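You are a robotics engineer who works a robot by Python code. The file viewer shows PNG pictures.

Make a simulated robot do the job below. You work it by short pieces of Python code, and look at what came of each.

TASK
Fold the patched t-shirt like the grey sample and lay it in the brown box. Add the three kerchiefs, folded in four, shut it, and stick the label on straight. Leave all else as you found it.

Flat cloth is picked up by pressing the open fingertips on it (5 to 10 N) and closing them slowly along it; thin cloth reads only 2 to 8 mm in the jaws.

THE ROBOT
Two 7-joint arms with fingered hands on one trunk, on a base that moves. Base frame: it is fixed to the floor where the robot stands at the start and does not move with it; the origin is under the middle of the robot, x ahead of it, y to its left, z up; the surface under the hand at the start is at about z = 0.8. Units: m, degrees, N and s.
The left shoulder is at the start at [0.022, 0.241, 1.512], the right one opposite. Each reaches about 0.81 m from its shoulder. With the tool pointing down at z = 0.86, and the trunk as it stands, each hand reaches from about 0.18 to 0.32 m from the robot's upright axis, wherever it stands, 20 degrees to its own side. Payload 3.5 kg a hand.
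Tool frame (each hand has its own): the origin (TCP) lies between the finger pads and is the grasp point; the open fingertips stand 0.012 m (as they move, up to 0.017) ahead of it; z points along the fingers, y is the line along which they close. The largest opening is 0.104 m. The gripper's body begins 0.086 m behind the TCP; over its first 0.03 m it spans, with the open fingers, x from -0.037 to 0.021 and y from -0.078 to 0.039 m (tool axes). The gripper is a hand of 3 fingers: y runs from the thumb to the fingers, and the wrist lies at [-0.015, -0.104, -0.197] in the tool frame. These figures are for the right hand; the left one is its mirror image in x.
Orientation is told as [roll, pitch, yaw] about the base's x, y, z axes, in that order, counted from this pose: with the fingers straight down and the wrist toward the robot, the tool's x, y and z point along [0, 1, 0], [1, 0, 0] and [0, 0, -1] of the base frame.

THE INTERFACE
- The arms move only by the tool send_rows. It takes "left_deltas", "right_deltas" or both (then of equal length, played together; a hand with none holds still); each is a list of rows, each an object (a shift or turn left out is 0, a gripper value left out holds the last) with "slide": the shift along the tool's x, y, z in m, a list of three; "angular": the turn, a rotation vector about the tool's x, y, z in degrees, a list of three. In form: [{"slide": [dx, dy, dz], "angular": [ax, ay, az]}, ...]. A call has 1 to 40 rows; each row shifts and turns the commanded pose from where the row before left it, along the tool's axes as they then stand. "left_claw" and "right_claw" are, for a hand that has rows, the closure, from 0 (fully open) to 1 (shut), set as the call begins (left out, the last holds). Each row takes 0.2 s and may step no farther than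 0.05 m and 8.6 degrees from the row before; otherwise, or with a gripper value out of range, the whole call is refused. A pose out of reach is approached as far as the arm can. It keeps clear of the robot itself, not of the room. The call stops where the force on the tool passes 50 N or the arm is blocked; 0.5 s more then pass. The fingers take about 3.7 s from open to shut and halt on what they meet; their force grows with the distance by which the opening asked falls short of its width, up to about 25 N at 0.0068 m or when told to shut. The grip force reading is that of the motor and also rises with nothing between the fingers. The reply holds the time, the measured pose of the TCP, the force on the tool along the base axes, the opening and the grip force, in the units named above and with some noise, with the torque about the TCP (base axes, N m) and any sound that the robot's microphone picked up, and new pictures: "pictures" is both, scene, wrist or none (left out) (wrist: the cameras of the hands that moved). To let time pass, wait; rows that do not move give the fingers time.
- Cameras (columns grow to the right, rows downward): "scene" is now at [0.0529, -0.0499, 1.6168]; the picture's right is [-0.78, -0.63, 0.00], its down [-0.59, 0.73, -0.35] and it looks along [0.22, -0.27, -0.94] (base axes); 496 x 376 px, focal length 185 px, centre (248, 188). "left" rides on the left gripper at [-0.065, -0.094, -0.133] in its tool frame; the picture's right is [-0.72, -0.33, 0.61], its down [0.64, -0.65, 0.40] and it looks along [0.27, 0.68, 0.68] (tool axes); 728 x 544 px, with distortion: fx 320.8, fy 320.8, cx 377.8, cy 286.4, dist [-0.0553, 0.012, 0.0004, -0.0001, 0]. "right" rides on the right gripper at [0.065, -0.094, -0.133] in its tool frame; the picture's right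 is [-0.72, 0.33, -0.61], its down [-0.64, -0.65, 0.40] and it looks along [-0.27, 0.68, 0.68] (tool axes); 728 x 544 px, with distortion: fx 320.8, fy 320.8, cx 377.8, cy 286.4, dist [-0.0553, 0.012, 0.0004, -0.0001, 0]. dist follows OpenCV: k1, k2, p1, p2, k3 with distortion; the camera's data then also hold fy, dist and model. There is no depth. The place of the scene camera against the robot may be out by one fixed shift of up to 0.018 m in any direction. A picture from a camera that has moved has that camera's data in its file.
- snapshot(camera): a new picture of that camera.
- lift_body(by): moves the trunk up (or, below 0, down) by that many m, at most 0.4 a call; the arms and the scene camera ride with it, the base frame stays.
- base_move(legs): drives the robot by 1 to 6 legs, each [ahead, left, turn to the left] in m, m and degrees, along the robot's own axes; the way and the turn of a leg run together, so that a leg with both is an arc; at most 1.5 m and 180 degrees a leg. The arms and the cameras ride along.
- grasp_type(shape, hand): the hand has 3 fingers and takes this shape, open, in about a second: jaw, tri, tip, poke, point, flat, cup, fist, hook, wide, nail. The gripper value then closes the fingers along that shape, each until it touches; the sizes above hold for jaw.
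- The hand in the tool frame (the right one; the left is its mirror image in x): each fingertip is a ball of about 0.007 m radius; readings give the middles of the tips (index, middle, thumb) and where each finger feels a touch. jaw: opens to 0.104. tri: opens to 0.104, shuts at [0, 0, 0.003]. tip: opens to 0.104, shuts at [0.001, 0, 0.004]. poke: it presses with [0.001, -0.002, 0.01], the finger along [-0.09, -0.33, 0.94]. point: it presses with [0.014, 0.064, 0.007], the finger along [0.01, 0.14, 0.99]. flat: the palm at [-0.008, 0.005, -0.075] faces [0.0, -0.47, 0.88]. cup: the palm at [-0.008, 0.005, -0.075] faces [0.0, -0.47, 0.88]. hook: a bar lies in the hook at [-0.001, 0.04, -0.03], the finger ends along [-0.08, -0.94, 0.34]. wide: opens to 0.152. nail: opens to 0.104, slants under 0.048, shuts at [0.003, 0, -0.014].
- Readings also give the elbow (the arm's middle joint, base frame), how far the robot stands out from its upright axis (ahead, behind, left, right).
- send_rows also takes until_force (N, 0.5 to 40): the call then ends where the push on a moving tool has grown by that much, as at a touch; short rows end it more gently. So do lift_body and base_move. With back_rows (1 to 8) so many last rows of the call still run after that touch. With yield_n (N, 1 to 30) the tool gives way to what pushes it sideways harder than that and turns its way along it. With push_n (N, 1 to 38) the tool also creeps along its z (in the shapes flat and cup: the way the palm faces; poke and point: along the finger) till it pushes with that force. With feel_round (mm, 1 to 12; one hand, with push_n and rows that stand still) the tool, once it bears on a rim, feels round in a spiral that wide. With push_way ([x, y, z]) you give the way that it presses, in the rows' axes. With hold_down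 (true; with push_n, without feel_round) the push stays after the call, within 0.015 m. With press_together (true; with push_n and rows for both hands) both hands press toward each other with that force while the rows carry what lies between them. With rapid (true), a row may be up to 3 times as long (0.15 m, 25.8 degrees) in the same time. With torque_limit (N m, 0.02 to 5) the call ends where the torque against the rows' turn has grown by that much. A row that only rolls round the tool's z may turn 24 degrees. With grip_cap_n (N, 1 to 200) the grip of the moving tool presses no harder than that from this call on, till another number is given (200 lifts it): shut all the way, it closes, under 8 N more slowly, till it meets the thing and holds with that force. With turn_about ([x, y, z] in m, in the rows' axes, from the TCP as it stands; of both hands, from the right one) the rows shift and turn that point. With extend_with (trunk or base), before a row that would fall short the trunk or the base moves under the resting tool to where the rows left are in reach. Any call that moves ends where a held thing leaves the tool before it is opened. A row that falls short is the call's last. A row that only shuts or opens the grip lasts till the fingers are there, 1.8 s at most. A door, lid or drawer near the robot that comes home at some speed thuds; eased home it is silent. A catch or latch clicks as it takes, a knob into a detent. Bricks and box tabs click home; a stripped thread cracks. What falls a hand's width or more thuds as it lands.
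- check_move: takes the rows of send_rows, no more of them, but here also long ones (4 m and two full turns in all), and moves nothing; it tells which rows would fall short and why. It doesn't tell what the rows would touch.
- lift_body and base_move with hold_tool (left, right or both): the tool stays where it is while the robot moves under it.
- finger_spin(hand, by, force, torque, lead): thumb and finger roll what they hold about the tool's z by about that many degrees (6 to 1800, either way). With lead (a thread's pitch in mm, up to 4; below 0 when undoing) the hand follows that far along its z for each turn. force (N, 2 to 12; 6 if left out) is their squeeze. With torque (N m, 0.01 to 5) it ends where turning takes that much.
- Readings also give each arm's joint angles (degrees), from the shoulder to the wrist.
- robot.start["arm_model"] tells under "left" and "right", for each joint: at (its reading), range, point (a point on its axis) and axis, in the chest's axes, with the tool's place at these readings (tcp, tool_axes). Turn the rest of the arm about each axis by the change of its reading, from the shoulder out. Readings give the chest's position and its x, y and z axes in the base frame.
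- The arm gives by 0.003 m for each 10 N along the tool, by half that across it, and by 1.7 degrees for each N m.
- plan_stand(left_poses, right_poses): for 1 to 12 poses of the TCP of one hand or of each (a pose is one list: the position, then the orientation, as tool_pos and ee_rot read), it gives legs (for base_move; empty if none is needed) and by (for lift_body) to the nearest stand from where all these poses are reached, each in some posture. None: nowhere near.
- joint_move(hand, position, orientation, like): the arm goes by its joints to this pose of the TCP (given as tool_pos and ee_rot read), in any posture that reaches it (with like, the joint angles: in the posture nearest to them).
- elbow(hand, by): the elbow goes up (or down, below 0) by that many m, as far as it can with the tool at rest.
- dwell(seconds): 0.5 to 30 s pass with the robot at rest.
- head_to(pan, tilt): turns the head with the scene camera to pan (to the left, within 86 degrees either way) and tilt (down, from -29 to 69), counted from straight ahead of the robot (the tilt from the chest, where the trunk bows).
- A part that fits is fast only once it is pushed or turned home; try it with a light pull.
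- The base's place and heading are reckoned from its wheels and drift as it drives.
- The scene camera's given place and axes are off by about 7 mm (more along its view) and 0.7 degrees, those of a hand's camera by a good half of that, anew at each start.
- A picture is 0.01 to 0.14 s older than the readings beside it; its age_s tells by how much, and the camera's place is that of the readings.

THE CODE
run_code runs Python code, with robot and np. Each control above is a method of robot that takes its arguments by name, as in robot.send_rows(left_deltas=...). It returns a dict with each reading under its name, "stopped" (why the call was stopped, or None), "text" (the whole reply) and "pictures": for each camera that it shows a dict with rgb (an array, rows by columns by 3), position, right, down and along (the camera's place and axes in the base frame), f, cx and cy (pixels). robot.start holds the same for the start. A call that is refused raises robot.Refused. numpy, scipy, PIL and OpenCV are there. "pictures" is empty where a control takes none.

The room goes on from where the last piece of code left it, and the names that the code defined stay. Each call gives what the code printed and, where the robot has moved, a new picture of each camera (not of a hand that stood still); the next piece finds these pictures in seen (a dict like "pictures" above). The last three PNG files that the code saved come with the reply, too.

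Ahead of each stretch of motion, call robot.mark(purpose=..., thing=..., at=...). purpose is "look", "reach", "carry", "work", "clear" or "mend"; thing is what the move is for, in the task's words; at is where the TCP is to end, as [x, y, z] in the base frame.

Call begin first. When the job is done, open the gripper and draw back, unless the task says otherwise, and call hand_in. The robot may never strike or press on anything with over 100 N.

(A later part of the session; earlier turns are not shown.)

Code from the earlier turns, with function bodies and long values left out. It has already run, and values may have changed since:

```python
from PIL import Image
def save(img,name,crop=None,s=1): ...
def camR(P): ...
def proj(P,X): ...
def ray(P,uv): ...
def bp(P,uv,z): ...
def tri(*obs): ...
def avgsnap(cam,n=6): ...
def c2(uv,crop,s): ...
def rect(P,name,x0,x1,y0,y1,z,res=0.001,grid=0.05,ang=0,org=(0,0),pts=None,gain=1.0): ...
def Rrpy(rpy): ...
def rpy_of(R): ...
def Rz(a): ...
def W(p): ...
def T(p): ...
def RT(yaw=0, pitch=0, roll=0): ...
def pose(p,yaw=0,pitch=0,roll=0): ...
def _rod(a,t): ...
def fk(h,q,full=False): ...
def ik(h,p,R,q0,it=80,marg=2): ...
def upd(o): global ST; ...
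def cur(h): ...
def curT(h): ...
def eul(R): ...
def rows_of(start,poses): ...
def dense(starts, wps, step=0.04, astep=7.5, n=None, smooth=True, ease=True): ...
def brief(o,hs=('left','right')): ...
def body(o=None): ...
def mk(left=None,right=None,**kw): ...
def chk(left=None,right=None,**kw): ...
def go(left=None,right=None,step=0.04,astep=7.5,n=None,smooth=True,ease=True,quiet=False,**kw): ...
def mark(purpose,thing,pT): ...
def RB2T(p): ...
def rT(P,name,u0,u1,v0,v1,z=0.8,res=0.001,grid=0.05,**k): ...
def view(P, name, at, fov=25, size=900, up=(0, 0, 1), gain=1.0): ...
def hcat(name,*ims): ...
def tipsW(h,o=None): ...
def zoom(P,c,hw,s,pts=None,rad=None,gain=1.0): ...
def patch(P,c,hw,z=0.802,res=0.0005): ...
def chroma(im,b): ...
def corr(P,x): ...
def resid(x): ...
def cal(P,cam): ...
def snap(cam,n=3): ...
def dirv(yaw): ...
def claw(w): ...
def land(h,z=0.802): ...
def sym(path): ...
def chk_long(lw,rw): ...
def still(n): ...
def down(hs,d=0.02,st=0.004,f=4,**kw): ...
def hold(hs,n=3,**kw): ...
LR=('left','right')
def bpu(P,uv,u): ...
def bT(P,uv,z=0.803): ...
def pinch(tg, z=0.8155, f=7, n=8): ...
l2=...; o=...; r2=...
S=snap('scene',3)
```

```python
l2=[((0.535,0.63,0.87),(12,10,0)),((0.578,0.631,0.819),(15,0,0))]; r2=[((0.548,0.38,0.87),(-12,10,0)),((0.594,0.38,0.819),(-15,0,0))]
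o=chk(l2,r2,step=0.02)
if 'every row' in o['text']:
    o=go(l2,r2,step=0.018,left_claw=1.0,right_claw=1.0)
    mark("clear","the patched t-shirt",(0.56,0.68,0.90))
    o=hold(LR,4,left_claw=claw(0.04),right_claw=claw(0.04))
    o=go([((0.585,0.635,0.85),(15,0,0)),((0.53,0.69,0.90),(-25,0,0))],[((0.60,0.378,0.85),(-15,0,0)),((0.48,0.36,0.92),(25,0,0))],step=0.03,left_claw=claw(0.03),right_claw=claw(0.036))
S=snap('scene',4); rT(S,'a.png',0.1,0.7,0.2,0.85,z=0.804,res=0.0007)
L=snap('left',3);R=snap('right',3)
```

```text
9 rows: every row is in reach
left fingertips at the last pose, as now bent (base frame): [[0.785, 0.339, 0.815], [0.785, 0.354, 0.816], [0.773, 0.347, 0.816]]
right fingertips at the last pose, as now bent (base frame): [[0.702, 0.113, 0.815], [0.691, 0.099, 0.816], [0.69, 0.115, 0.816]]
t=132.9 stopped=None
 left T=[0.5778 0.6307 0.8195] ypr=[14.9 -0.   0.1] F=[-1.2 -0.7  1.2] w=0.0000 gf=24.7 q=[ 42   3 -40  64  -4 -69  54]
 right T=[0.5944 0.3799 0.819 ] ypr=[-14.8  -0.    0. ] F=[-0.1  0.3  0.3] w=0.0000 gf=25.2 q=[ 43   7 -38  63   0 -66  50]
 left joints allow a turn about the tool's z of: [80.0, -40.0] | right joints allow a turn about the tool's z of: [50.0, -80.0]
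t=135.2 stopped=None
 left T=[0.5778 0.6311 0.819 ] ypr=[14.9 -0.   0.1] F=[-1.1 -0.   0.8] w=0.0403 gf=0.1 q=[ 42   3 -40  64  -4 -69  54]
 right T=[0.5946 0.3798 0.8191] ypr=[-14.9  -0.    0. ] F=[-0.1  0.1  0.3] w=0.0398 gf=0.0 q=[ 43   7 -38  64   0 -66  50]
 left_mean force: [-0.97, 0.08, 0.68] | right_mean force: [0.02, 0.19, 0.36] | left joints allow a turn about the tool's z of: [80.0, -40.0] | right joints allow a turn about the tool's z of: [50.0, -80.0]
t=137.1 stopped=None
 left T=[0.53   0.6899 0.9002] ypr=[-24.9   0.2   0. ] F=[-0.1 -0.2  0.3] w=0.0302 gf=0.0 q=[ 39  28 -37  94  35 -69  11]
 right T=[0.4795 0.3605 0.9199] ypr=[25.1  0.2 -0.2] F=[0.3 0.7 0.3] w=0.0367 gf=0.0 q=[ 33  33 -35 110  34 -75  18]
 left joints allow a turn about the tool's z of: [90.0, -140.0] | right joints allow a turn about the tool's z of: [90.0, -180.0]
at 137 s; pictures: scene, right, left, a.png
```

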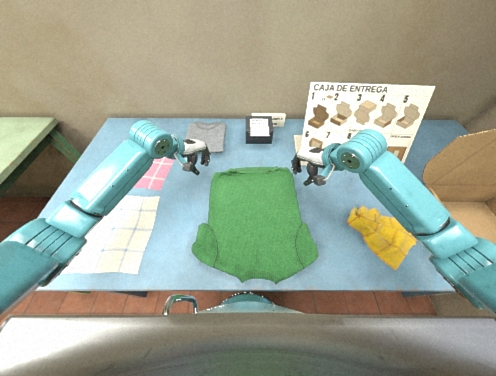

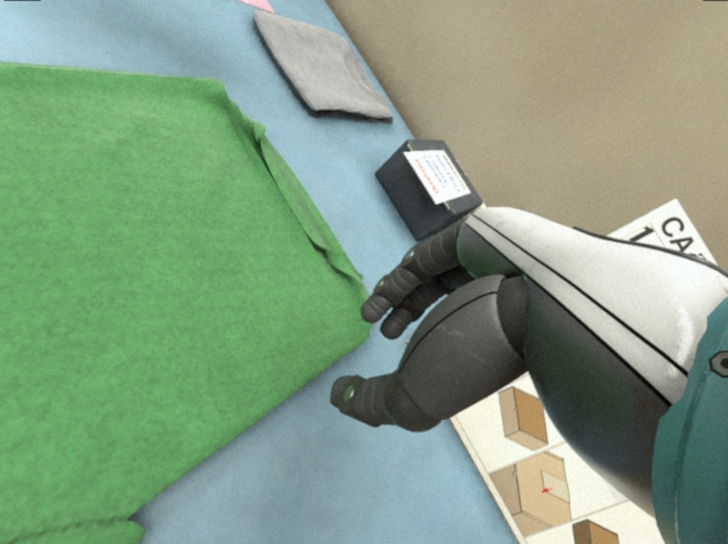

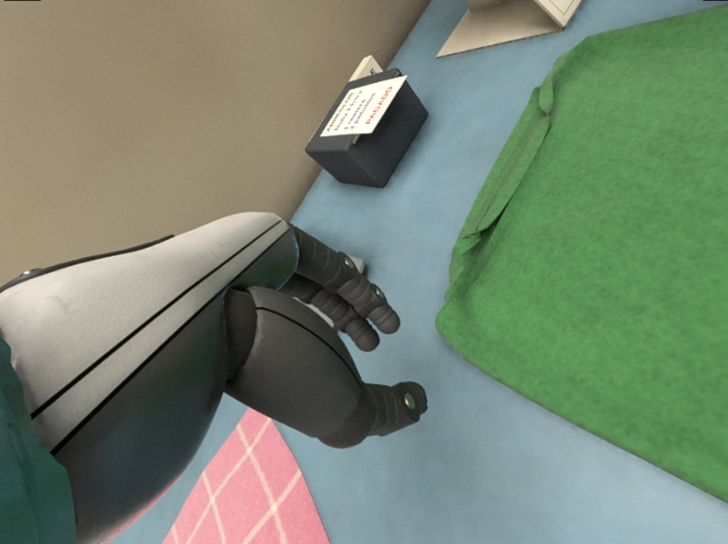

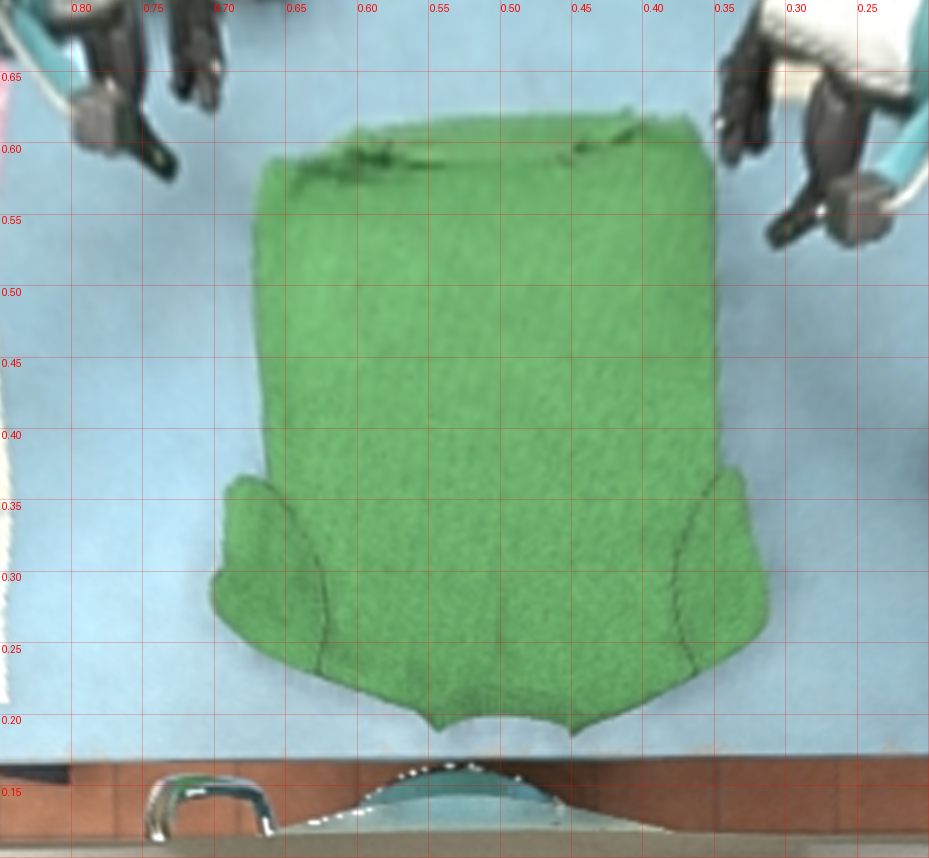

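```python
yl=-65
pl=np.array([0.548,0.672+0.005,0])+0.020*dirv(yl); pr=np.array([0.283,0.683,0])
print(pl)
lw=[((0.55,0.675,0.86),(-50,0,0)),((pl[0],pl[1],0.828),(yl,0,0))]
rw=[((0.36,0.55,0.90),(70,0,0)),((pr[0],pr[1],0.835),(90,0,0))]
o=chk(lw,rw)
o=chk_long(lw+[((pl[0],pl[1],0.813),(yl,0,0)),((pl[0],0.60,0.86),(yl,0,0)),((pl[0],0.52,0.818),(yl,0,0))],rw+[((pr[0],pr[1],0.813),(90,0,0)),((pr[0],0.59,0.89),(90,0,0)),((pr[0],0.48,0.82),(90,0,0))])
```

```text
[0.5565 0.6589 0.    ]
11 rows: every row is in reach
left fingertips at the last pose, as now bent (base frame): [[0.769, 0.358, 0.823], [0.786, 0.358, 0.823], [0.774, 0.403, 0.824]]
right fingertips at the last pose, as now bent (base frame): [[0.539, 0.537, 0.832], [0.555, 0.53, 0.832], [0.524, 0.488, 0.833]]
every row is in reach
at 137 s; pictures: scene
```

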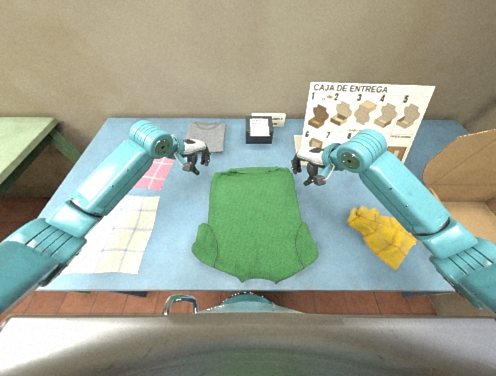

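```python
mark("reach","the patched t-shirt's left side",(pl[0],pl[1],0.813))
o=go(lw,rw,left_claw=claw(0.027),right_claw=claw(0.03))
L=snap('left',3);R=snap('right',3)
hcat('a.png',zoom(L,(400,360),100,4,land('left'),0.003,1.4),zoom(R,(355,350),100,4,land('right',0.805),0.003,1.3))
rT(R,'b.png',0.15,0.45,0.45,0.75,z=0.805,res=0.0004)
```

```text
t=139.8 stopped=None
 left T=[0.5561 0.6582 0.8278] ypr=[-65.3  -0.   -0.3] F=[-0.6  0.1  0.6] w=0.0258 gf=0.0 q=[ 51  17 -42  53  69 -61 -54]
 right T=[0.2837 0.6833 0.8362] ypr=[89.8  0.1  0.3] F=[ 0.1 -0.3  0.5] w=0.0311 gf=0.1 q=[ 37  -1 -70  89  41 -65 -18]
 left joints allow a turn about the tool's z of: [20.0, -120.0] | right joints allow a turn about the tool's z of: [40.0, -70.0]
at 140 s; pictures: scene, right, left, a.png, b.png
```

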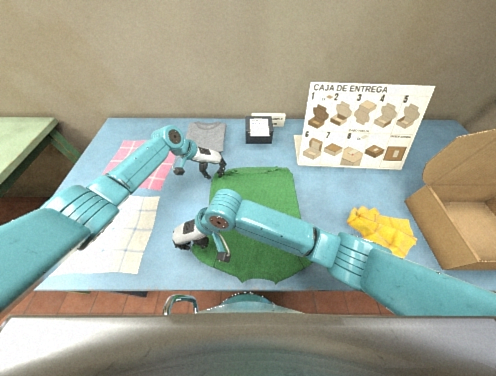

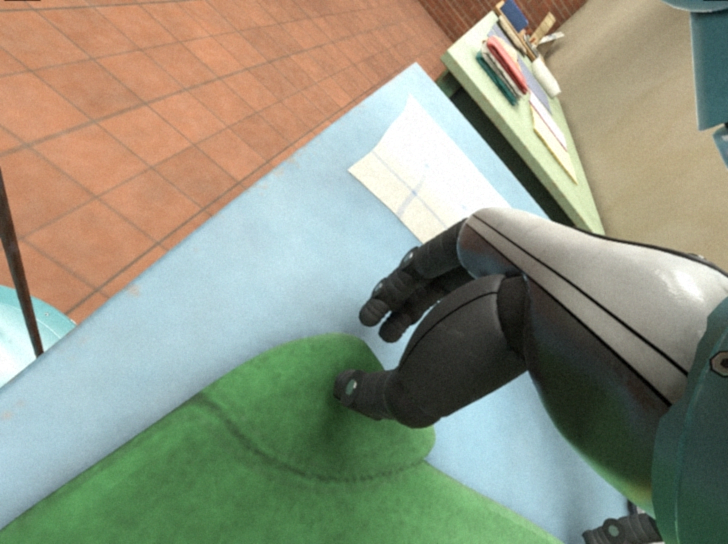

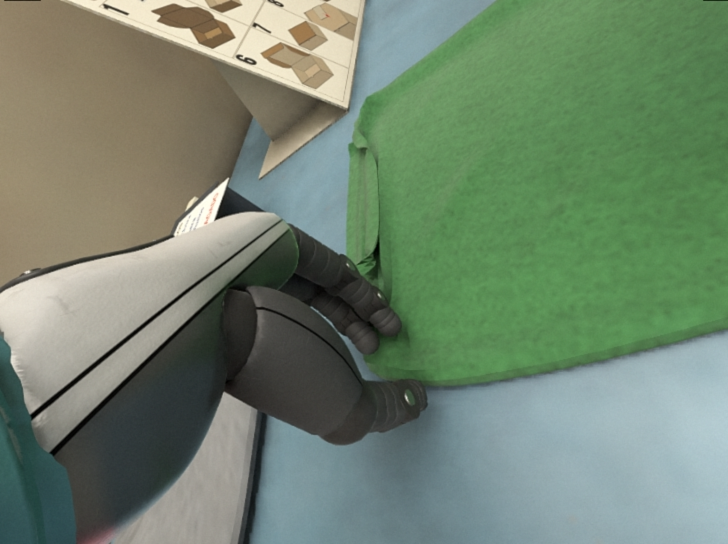

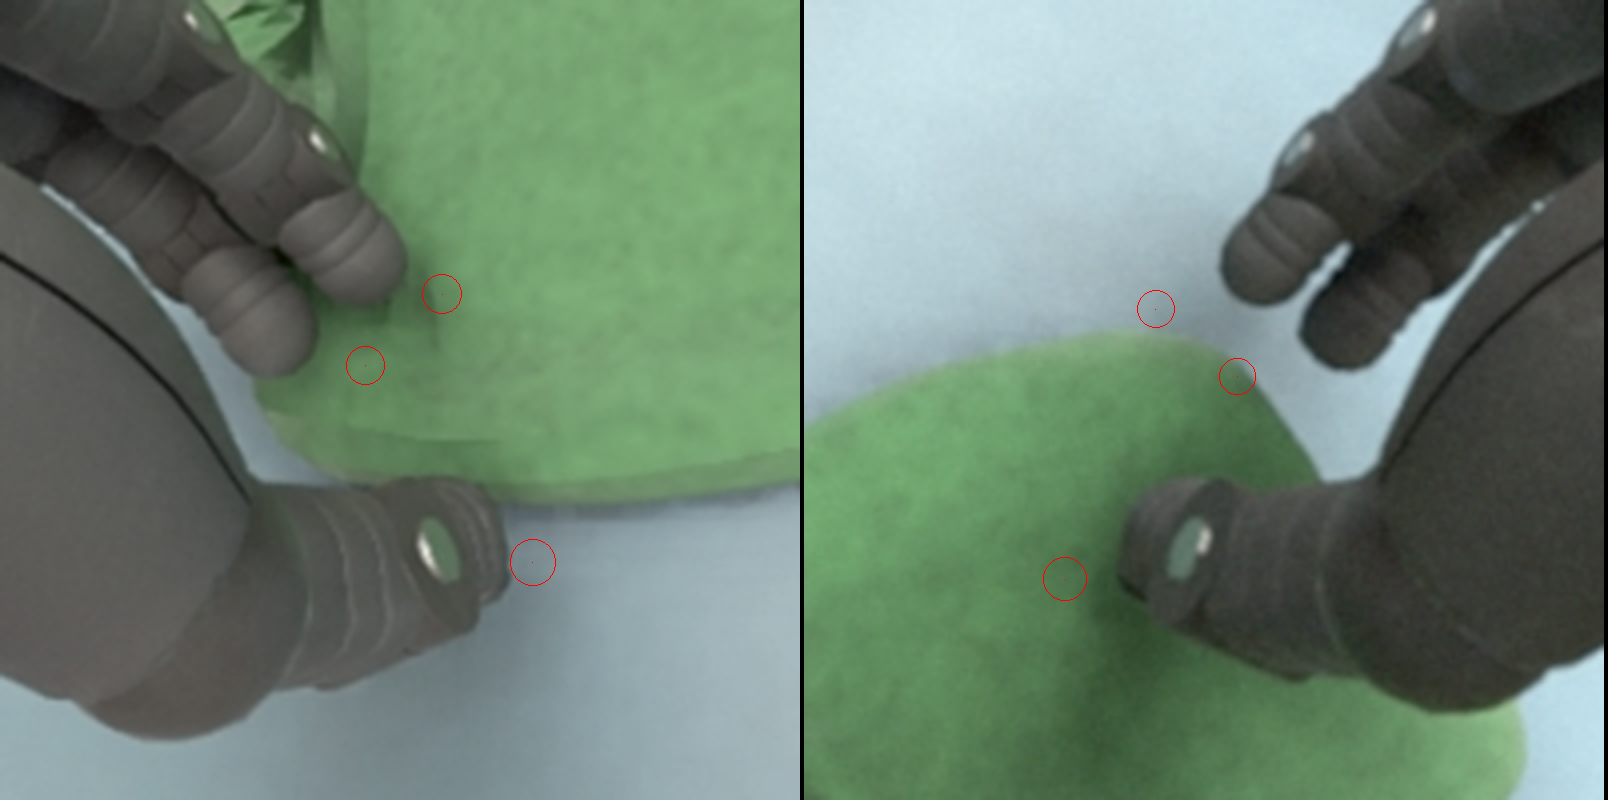

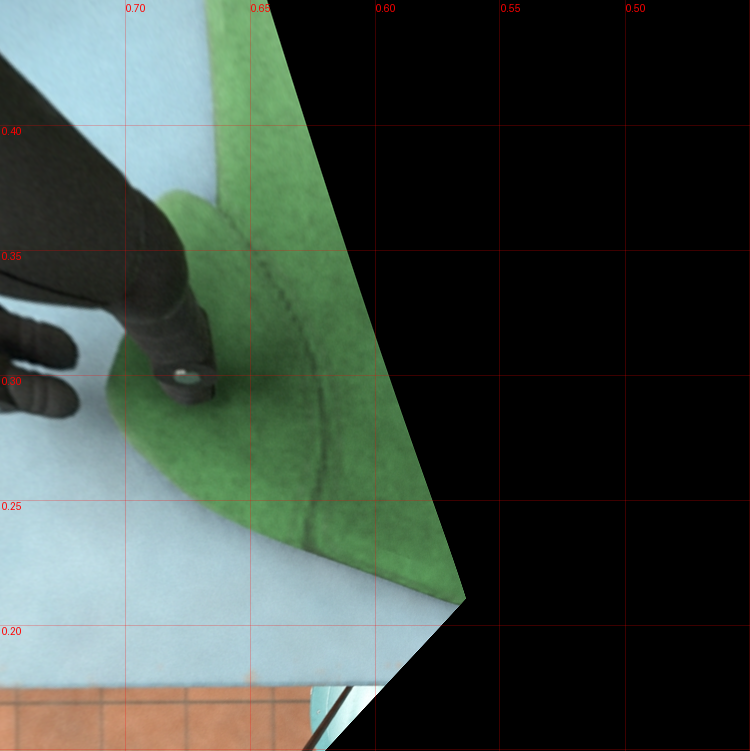

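```python
def pinch(tg,z=0.8155,f=7,n=8,shift=None):
    w={}
    for h,t in tg.items():
        p=curT(h); t=p[:2] if t is None else t
        w[h]=[((t[0],t[1],z[h] if isinstance(z,dict) else z),None)]
    o=go(w.get('left'),w.get('right'),step=0.006,quiet=True)
    hs=list(tg)
    o=upd(robot.send_rows(**{h+'_deltas':still(3) for h in hs},push_n=f))
    print('pressed',[(h,round(float(curT(h)[2]),4),o[h+'_wrist_force'][2],o[h+'_width']) for h in hs])
    a={}
    for h in hs:
        rows=still(n)
        if shift and h in shift:
            d=cur(h)[1].T@W([shift[h][0],shift[h][1],0]); k=min(n,max(1,int(np.ceil(np.linalg.norm(d)/0.0025))))
            for i in range(k): rows[i]['slide']=[float(d[0]/k),float(d[1]/k),0.]
        a[h+'_deltas']=rows; a[h+'_claw']=1.0
    o=upd(robot.send_rows(**a,push_n=f)); brief(o,hs); return o
mark("work","fold the patched t-shirt's left side in",(0.556,0.55,0.818))
o=pinch({'left':(0.5565,0.6555),'right':(0.286,0.680)},z={'left':0.816,'right':0.817},n=7,shift={'left':(0.002,-0.009),'right':(0,-0.010)})
a,b=curT('left'),curT('right')
o=go([((a[0]-0.002,0.632,0.842),None),((a[0]-0.003,0.598,0.860),None)],[((b[0]+0.002,0.648,0.858),None),((b[0]+0.003,0.590,0.888),None)],step=0.012)
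S=snap('scene',2); rT(S,'a.png',0.1,0.7,0.2,0.85,z=0.804,res=0.0008)
```

```text
pressed [('left', 0.8134, 4.8, 0.026), ('right', 0.8129, 6.2, 0.0314)]
t=144.3 stopped=None
 left T=[0.5598 0.646  0.8132] ypr=[-65.1   0.2  -0.1] F=[ 0.1 -0.1  6.5] w=0.0000 gf=24.8 q=[ 52  14 -42  48  69 -59 -57]
 right T=[0.2855 0.6721 0.8137] ypr=[89.7  0.3  0.2] F=[ 0.1 -0.6  8.2] w=0.0000 gf=24.7 q=[ 35   1 -70  88  42 -62 -21]
 left_mean force: [0.41, -0.47, 6.76] | right_mean force: [0.29, 0.74, 7.9] | left joints allow a turn about the tool's z of: [10.0, -130.0] | right joints allow a turn about the tool's z of: [40.0, -70.0]
t=147.1 stopped=None
 left T=[0.5561 0.5991 0.8574] ypr=[-65.2  -0.1  -0.2] F=[-0.3  0.3 -0.4] w=0.0000 gf=24.7 q=[ 53  12 -45  58  63 -62 -44]
 right T=[0.2893 0.5885 0.8845] ypr=[89.7  0.2  0.3] F=[0.3 0.7 0.3] w=0.0000 gf=24.6 q=[ 37  16 -64 111  48 -73 -17]
 left joints allow a turn about the tool's z of: [20.0, -130.0] | right joints allow a turn about the tool's z of: [60.0, -180.0]
at 147 s; pictures: scene, right, left, a.png
```

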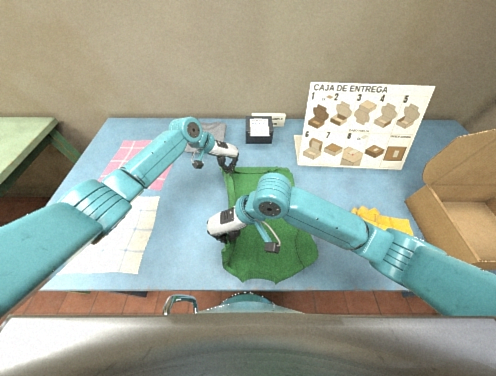

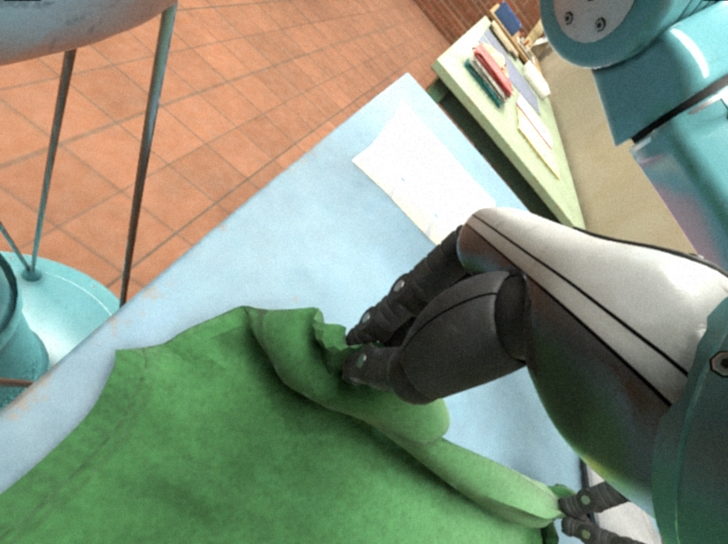

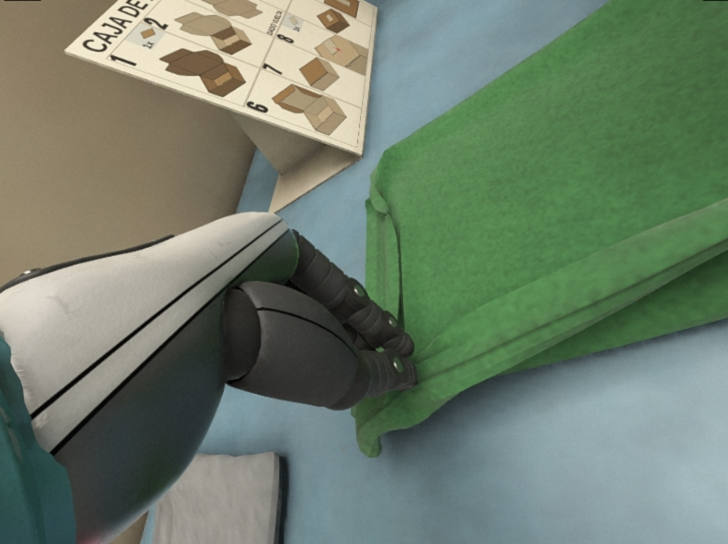

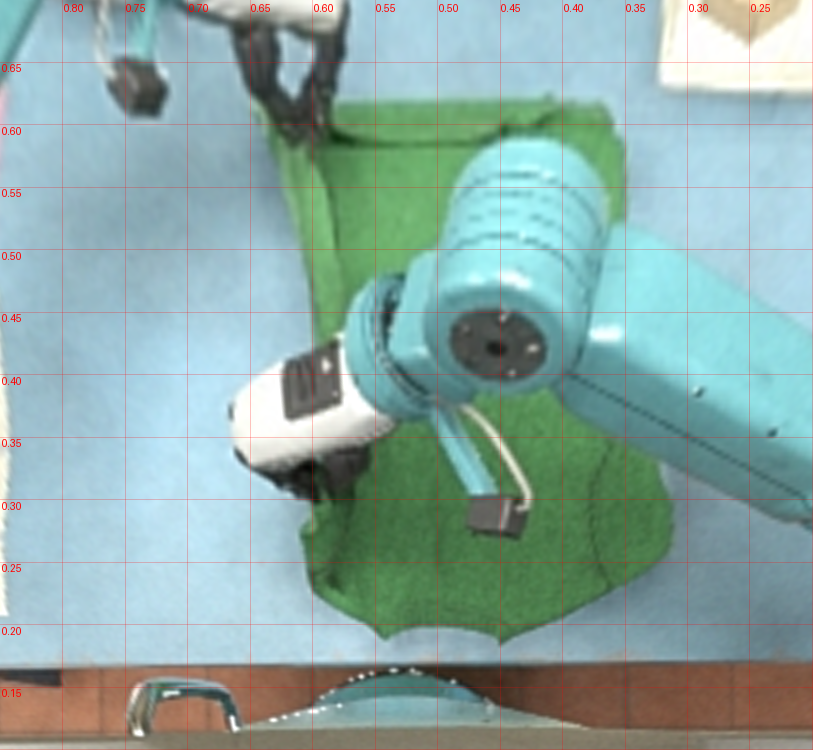

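```python
a,b=curT('left'),curT('right')
o=go([((a[0],0.568,0.848),None),((a[0],0.543,0.826),None)],[((b[0],0.543,0.868),None),((b[0],0.505,0.830),None)],step=0.012)
S=snap('scene',2); L=snap('left',2);R=snap('right',2)
ims=[]
for P in (S,L,R):
    rT(P,'t.png',0.15,0.67,0.38,0.72,z=0.808,res=0.00065); ims.append(np.array(Image.open('t.png')))
hcat('t.png',*ims)
```

```text
t=149.4 stopped=None
 left T=[0.5561 0.5425 0.8256] ypr=[-65.2  -0.   -0.3] F=[-0.4  0.2  0.8] w=0.0000 gf=25.3 q=[ 54   2 -46  44  61 -56 -46]
 right T=[0.2898 0.5049 0.8298] ypr=[89.6  0.2  0.3] F=[0.3 0.9 0.9] w=0.0000 gf=25.0 q=[ 31  30 -62 112  54 -63 -28]
 left joints allow a turn about the tool's z of: [10.0, -110.0] | right joints allow a turn about the tool's z of: [80.0, -190.0]
at 150 s; pictures: scene, right, left, t.png
```

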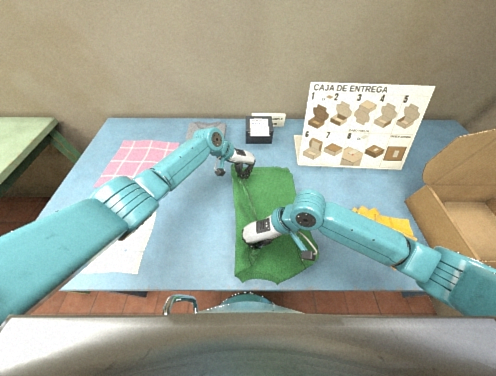

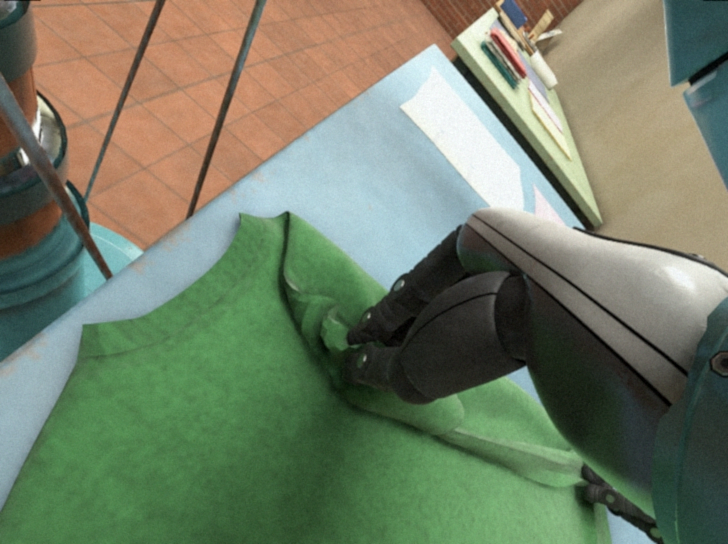

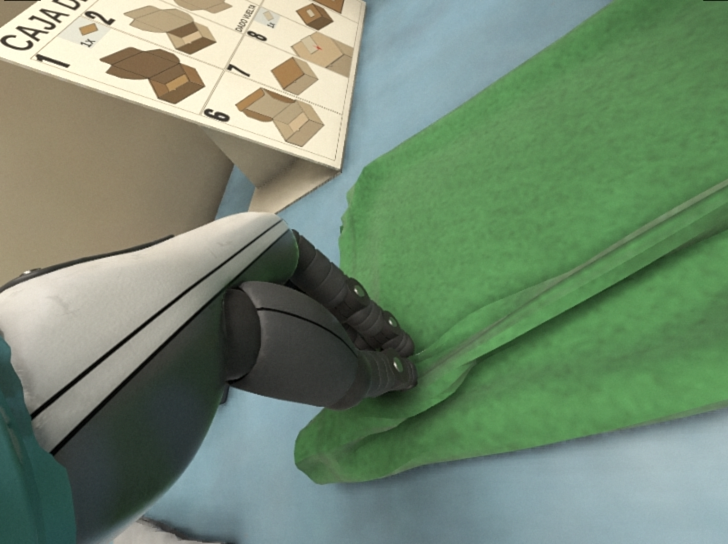

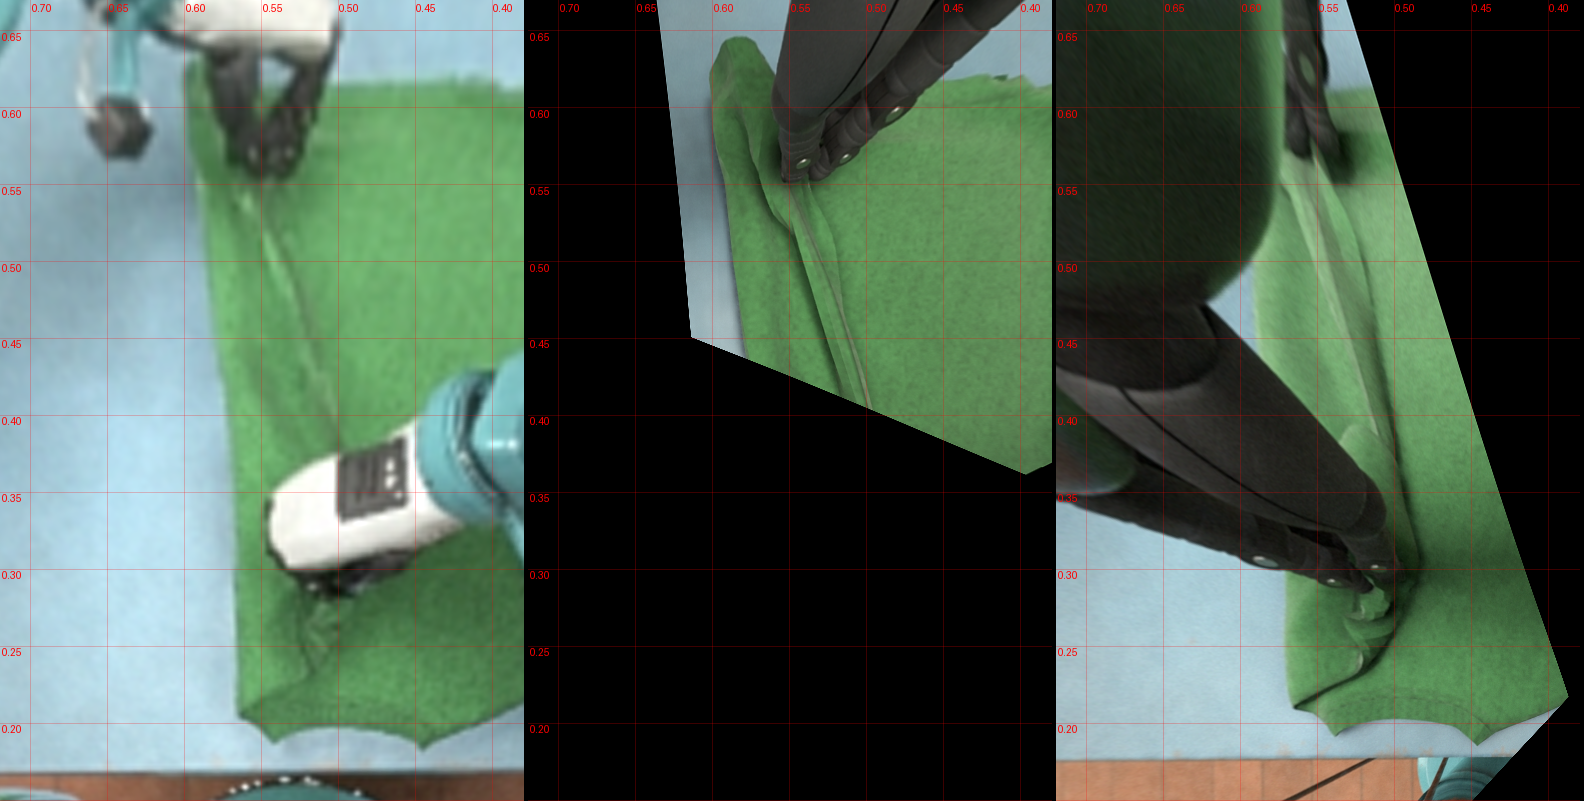

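```python
a,b=curT('left'),curT('right')
o=go([((a[0],0.549,0.834),None),((a[0],0.547,0.824),None)],[((b[0],0.532,0.856),None),((b[0],0.534,0.826),None)],step=0.012)
def tri3(name,u0,u1,v0,v1,z=0.808,res=0.00065,cams=('scene','left','right')):
    global S,L,R
    ims=[]
    for c in cams:
        P=snap(c,2)
        if c=='scene': S=P
        elif c=='left': L=P
        else: R=P
        rT(P,name,u0,u1,v0,v1,z=z,res=res); ims.append(np.array(Image.open(name)))
    hcat(name,*ims)
tri3('t.png',0.15,0.67,0.38,0.72)
```

```text
t=151.4 stopped=None
 left T=[0.5558 0.5471 0.8244] ypr=[-65.2  -0.   -0.3] F=[-0.6 -0.3  1. ] w=0.0000 gf=24.6 q=[ 54   3 -46  45  61 -56 -47]
 right T=[0.2895 0.5344 0.8269] ypr=[89.7  0.2  0.3] F=[0.2 0.5 1.3] w=0.0000 gf=24.5 q=[ 32  25 -64 109  51 -64 -26]
 left joints allow a turn about the tool's z of: [10.0, -110.0] | right joints allow a turn about the tool's z of: [70.0, -190.0]
at 151 s; pictures: scene, right, left, t.png
```

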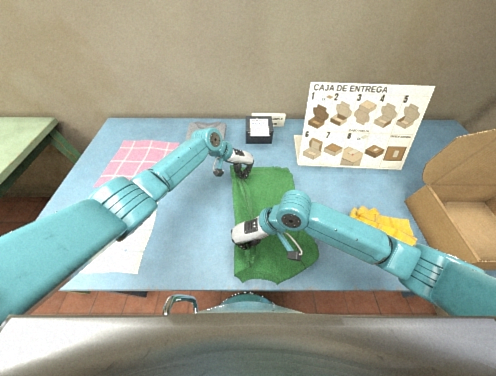

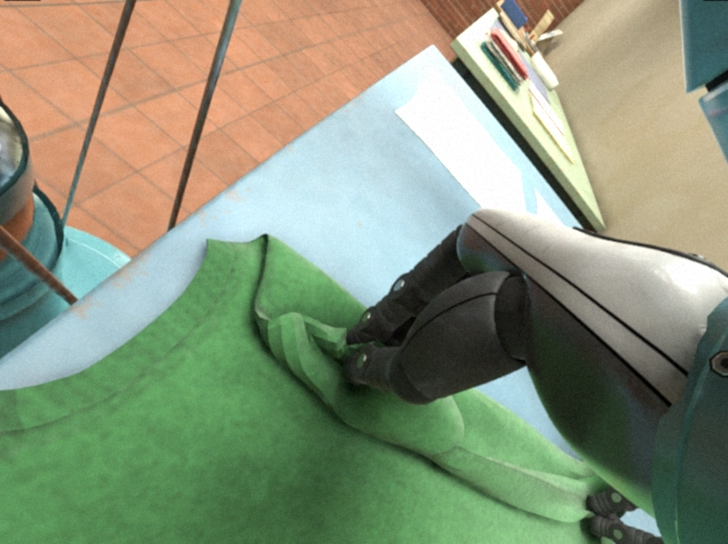

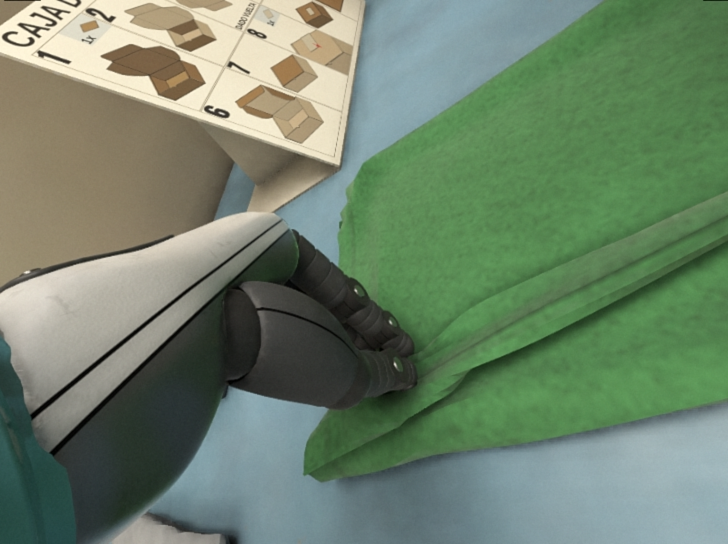

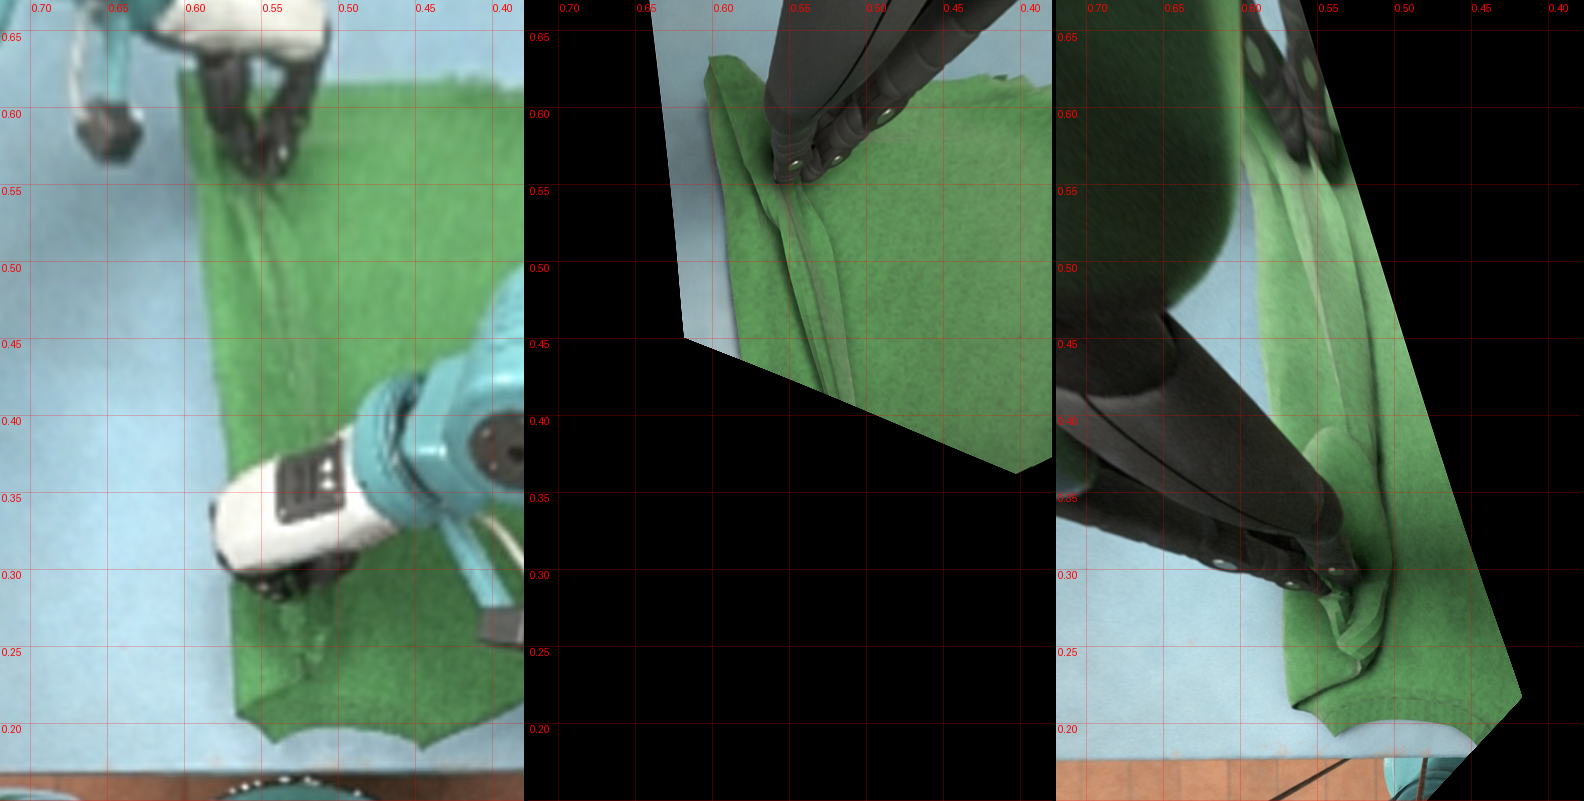

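```python
mark("mend","set the left fold line of the patched t-shirt",(0.29,0.528,0.828))
a,b=curT('left'),curT('right')
o=go([((a[0],0.562,0.843),None),((a[0],0.600,0.854),None),((a[0],0.570,0.846),None),((a[0],0.546,0.826),None)],
     [((b[0],0.555,0.868),None),((b[0],0.612,0.882),None),((b[0],0.563,0.866),None),((b[0],0.528,0.829),None)],step=0.014)
tri3('t.png',0.15,0.67,0.38,0.72)
```

```text
t=154.8 stopped=None
 left T=[0.5557 0.5458 0.8256] ypr=[-65.2  -0.1  -0.3] F=[-0.3 -0.3  0.5] w=0.0000 gf=25.1 q=[ 54   3 -45  45  60 -56 -46]
 right T=[0.29   0.5277 0.828 ] ypr=[89.6  0.2  0.4] F=[0.2 0.5 0.9] w=0.0000 gf=25.0 q=[ 32  27 -64 110  52 -63 -26]
 left joints allow a turn about the tool's z of: [10.0, -110.0] | right joints allow a turn about the tool's z of: [70.0, -190.0]
at 155 s; pictures: scene, right, t.png
```

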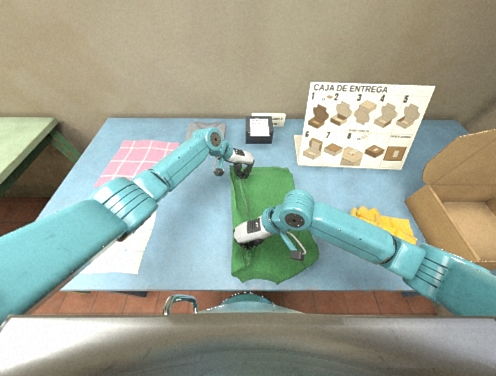

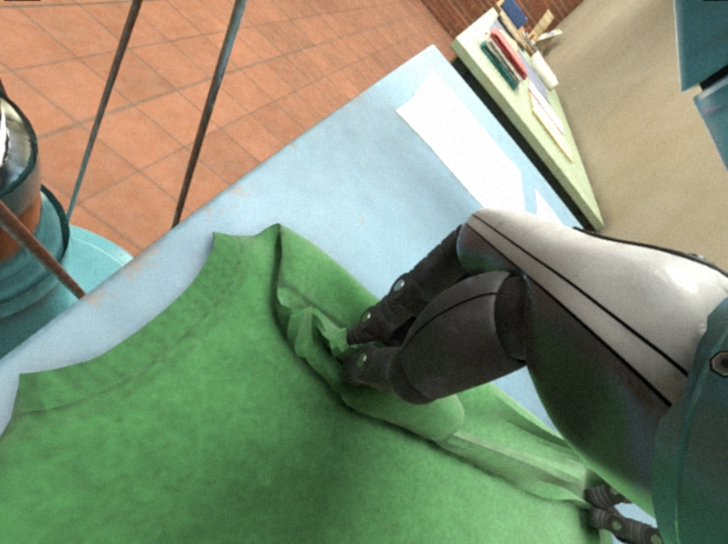

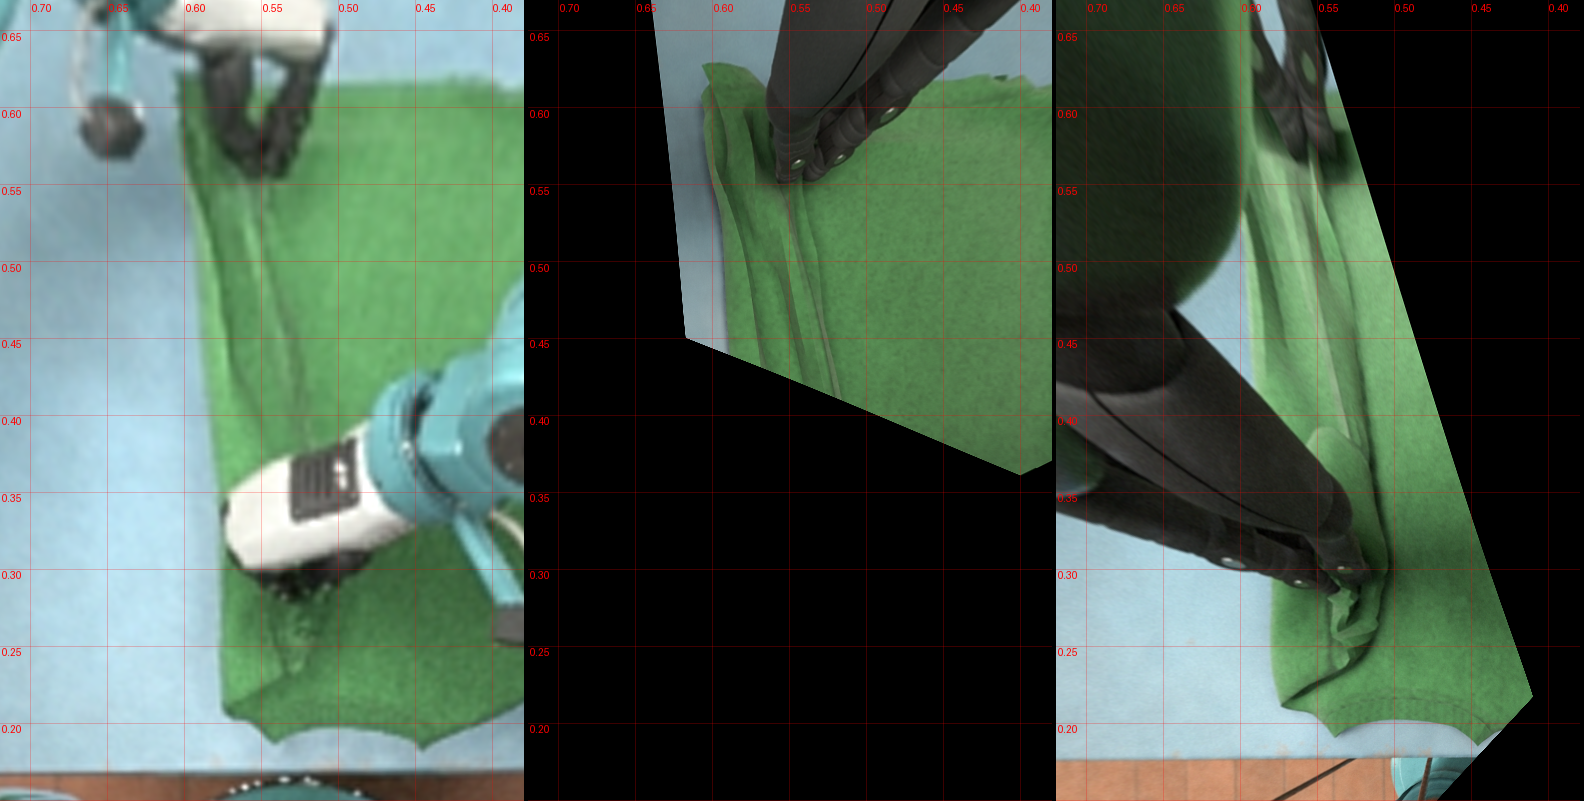

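```python
mark("clear","the patched t-shirt",(0.54,0.48,0.89))
o=hold(LR,3,left_claw=claw(0.024),right_claw=claw(0.026))
a,b=curT('left'),curT('right')
o=go([((a[0],0.515,0.826),None),((a[0]-0.005,0.498,0.85),None),((0.52,0.52,0.90),None)],
     [((b[0],0.497,0.832),None),((b[0],0.478,0.856),None),((0.31,0.40,0.90),(70,0,0))],step=0.016,left_claw=claw(0.026),right_claw=claw(0.028))
tri3('t.png',0.15,0.67,0.30,0.68)
```

```text
t=156.4 stopped=None
 left T=[0.5557 0.5461 0.8254] ypr=[-65.2  -0.   -0.3] F=[-0.7 -0.2  0.9] w=0.0232 gf=0.0 q=[ 54   3 -45  45  60 -56 -46]
 right T=[0.29   0.5281 0.8283] ypr=[89.7  0.2  0.3] F=[0.1 0.  0.8] w=0.0274 gf=0.1 q=[ 32  26 -64 110  52 -63 -26]
 left_mean force: [-0.53, -0.07, 0.76] | right_mean force: [0.28, 0.23, 0.7] | left joints allow a turn about the tool's z of: [10.0, -110.0] | right joints allow a turn about the tool's z of: [70.0, -190.0]
t=158.9 stopped=None
 left T=[0.5201 0.5198 0.8998] ypr=[-65.2  -0.   -0.2] F=[-0.1 -0.4  0.4] w=0.0241 gf=0.0 q=[ 54  10 -53  72  58 -64 -24]
 right T=[0.3103 0.4    0.9011] ypr=[69.9  0.2  0. ] F=[0.5 1.  0.7] w=0.0286 gf=0.2 q=[ 27  51 -49 130  56 -62 -10]
 left joints allow a turn about the tool's z of: [40.0, -130.0] | right joints allow a turn about the tool's z of: [110.0, -240.0]
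at 159 s; pictures: scene, right, left, t.png
```

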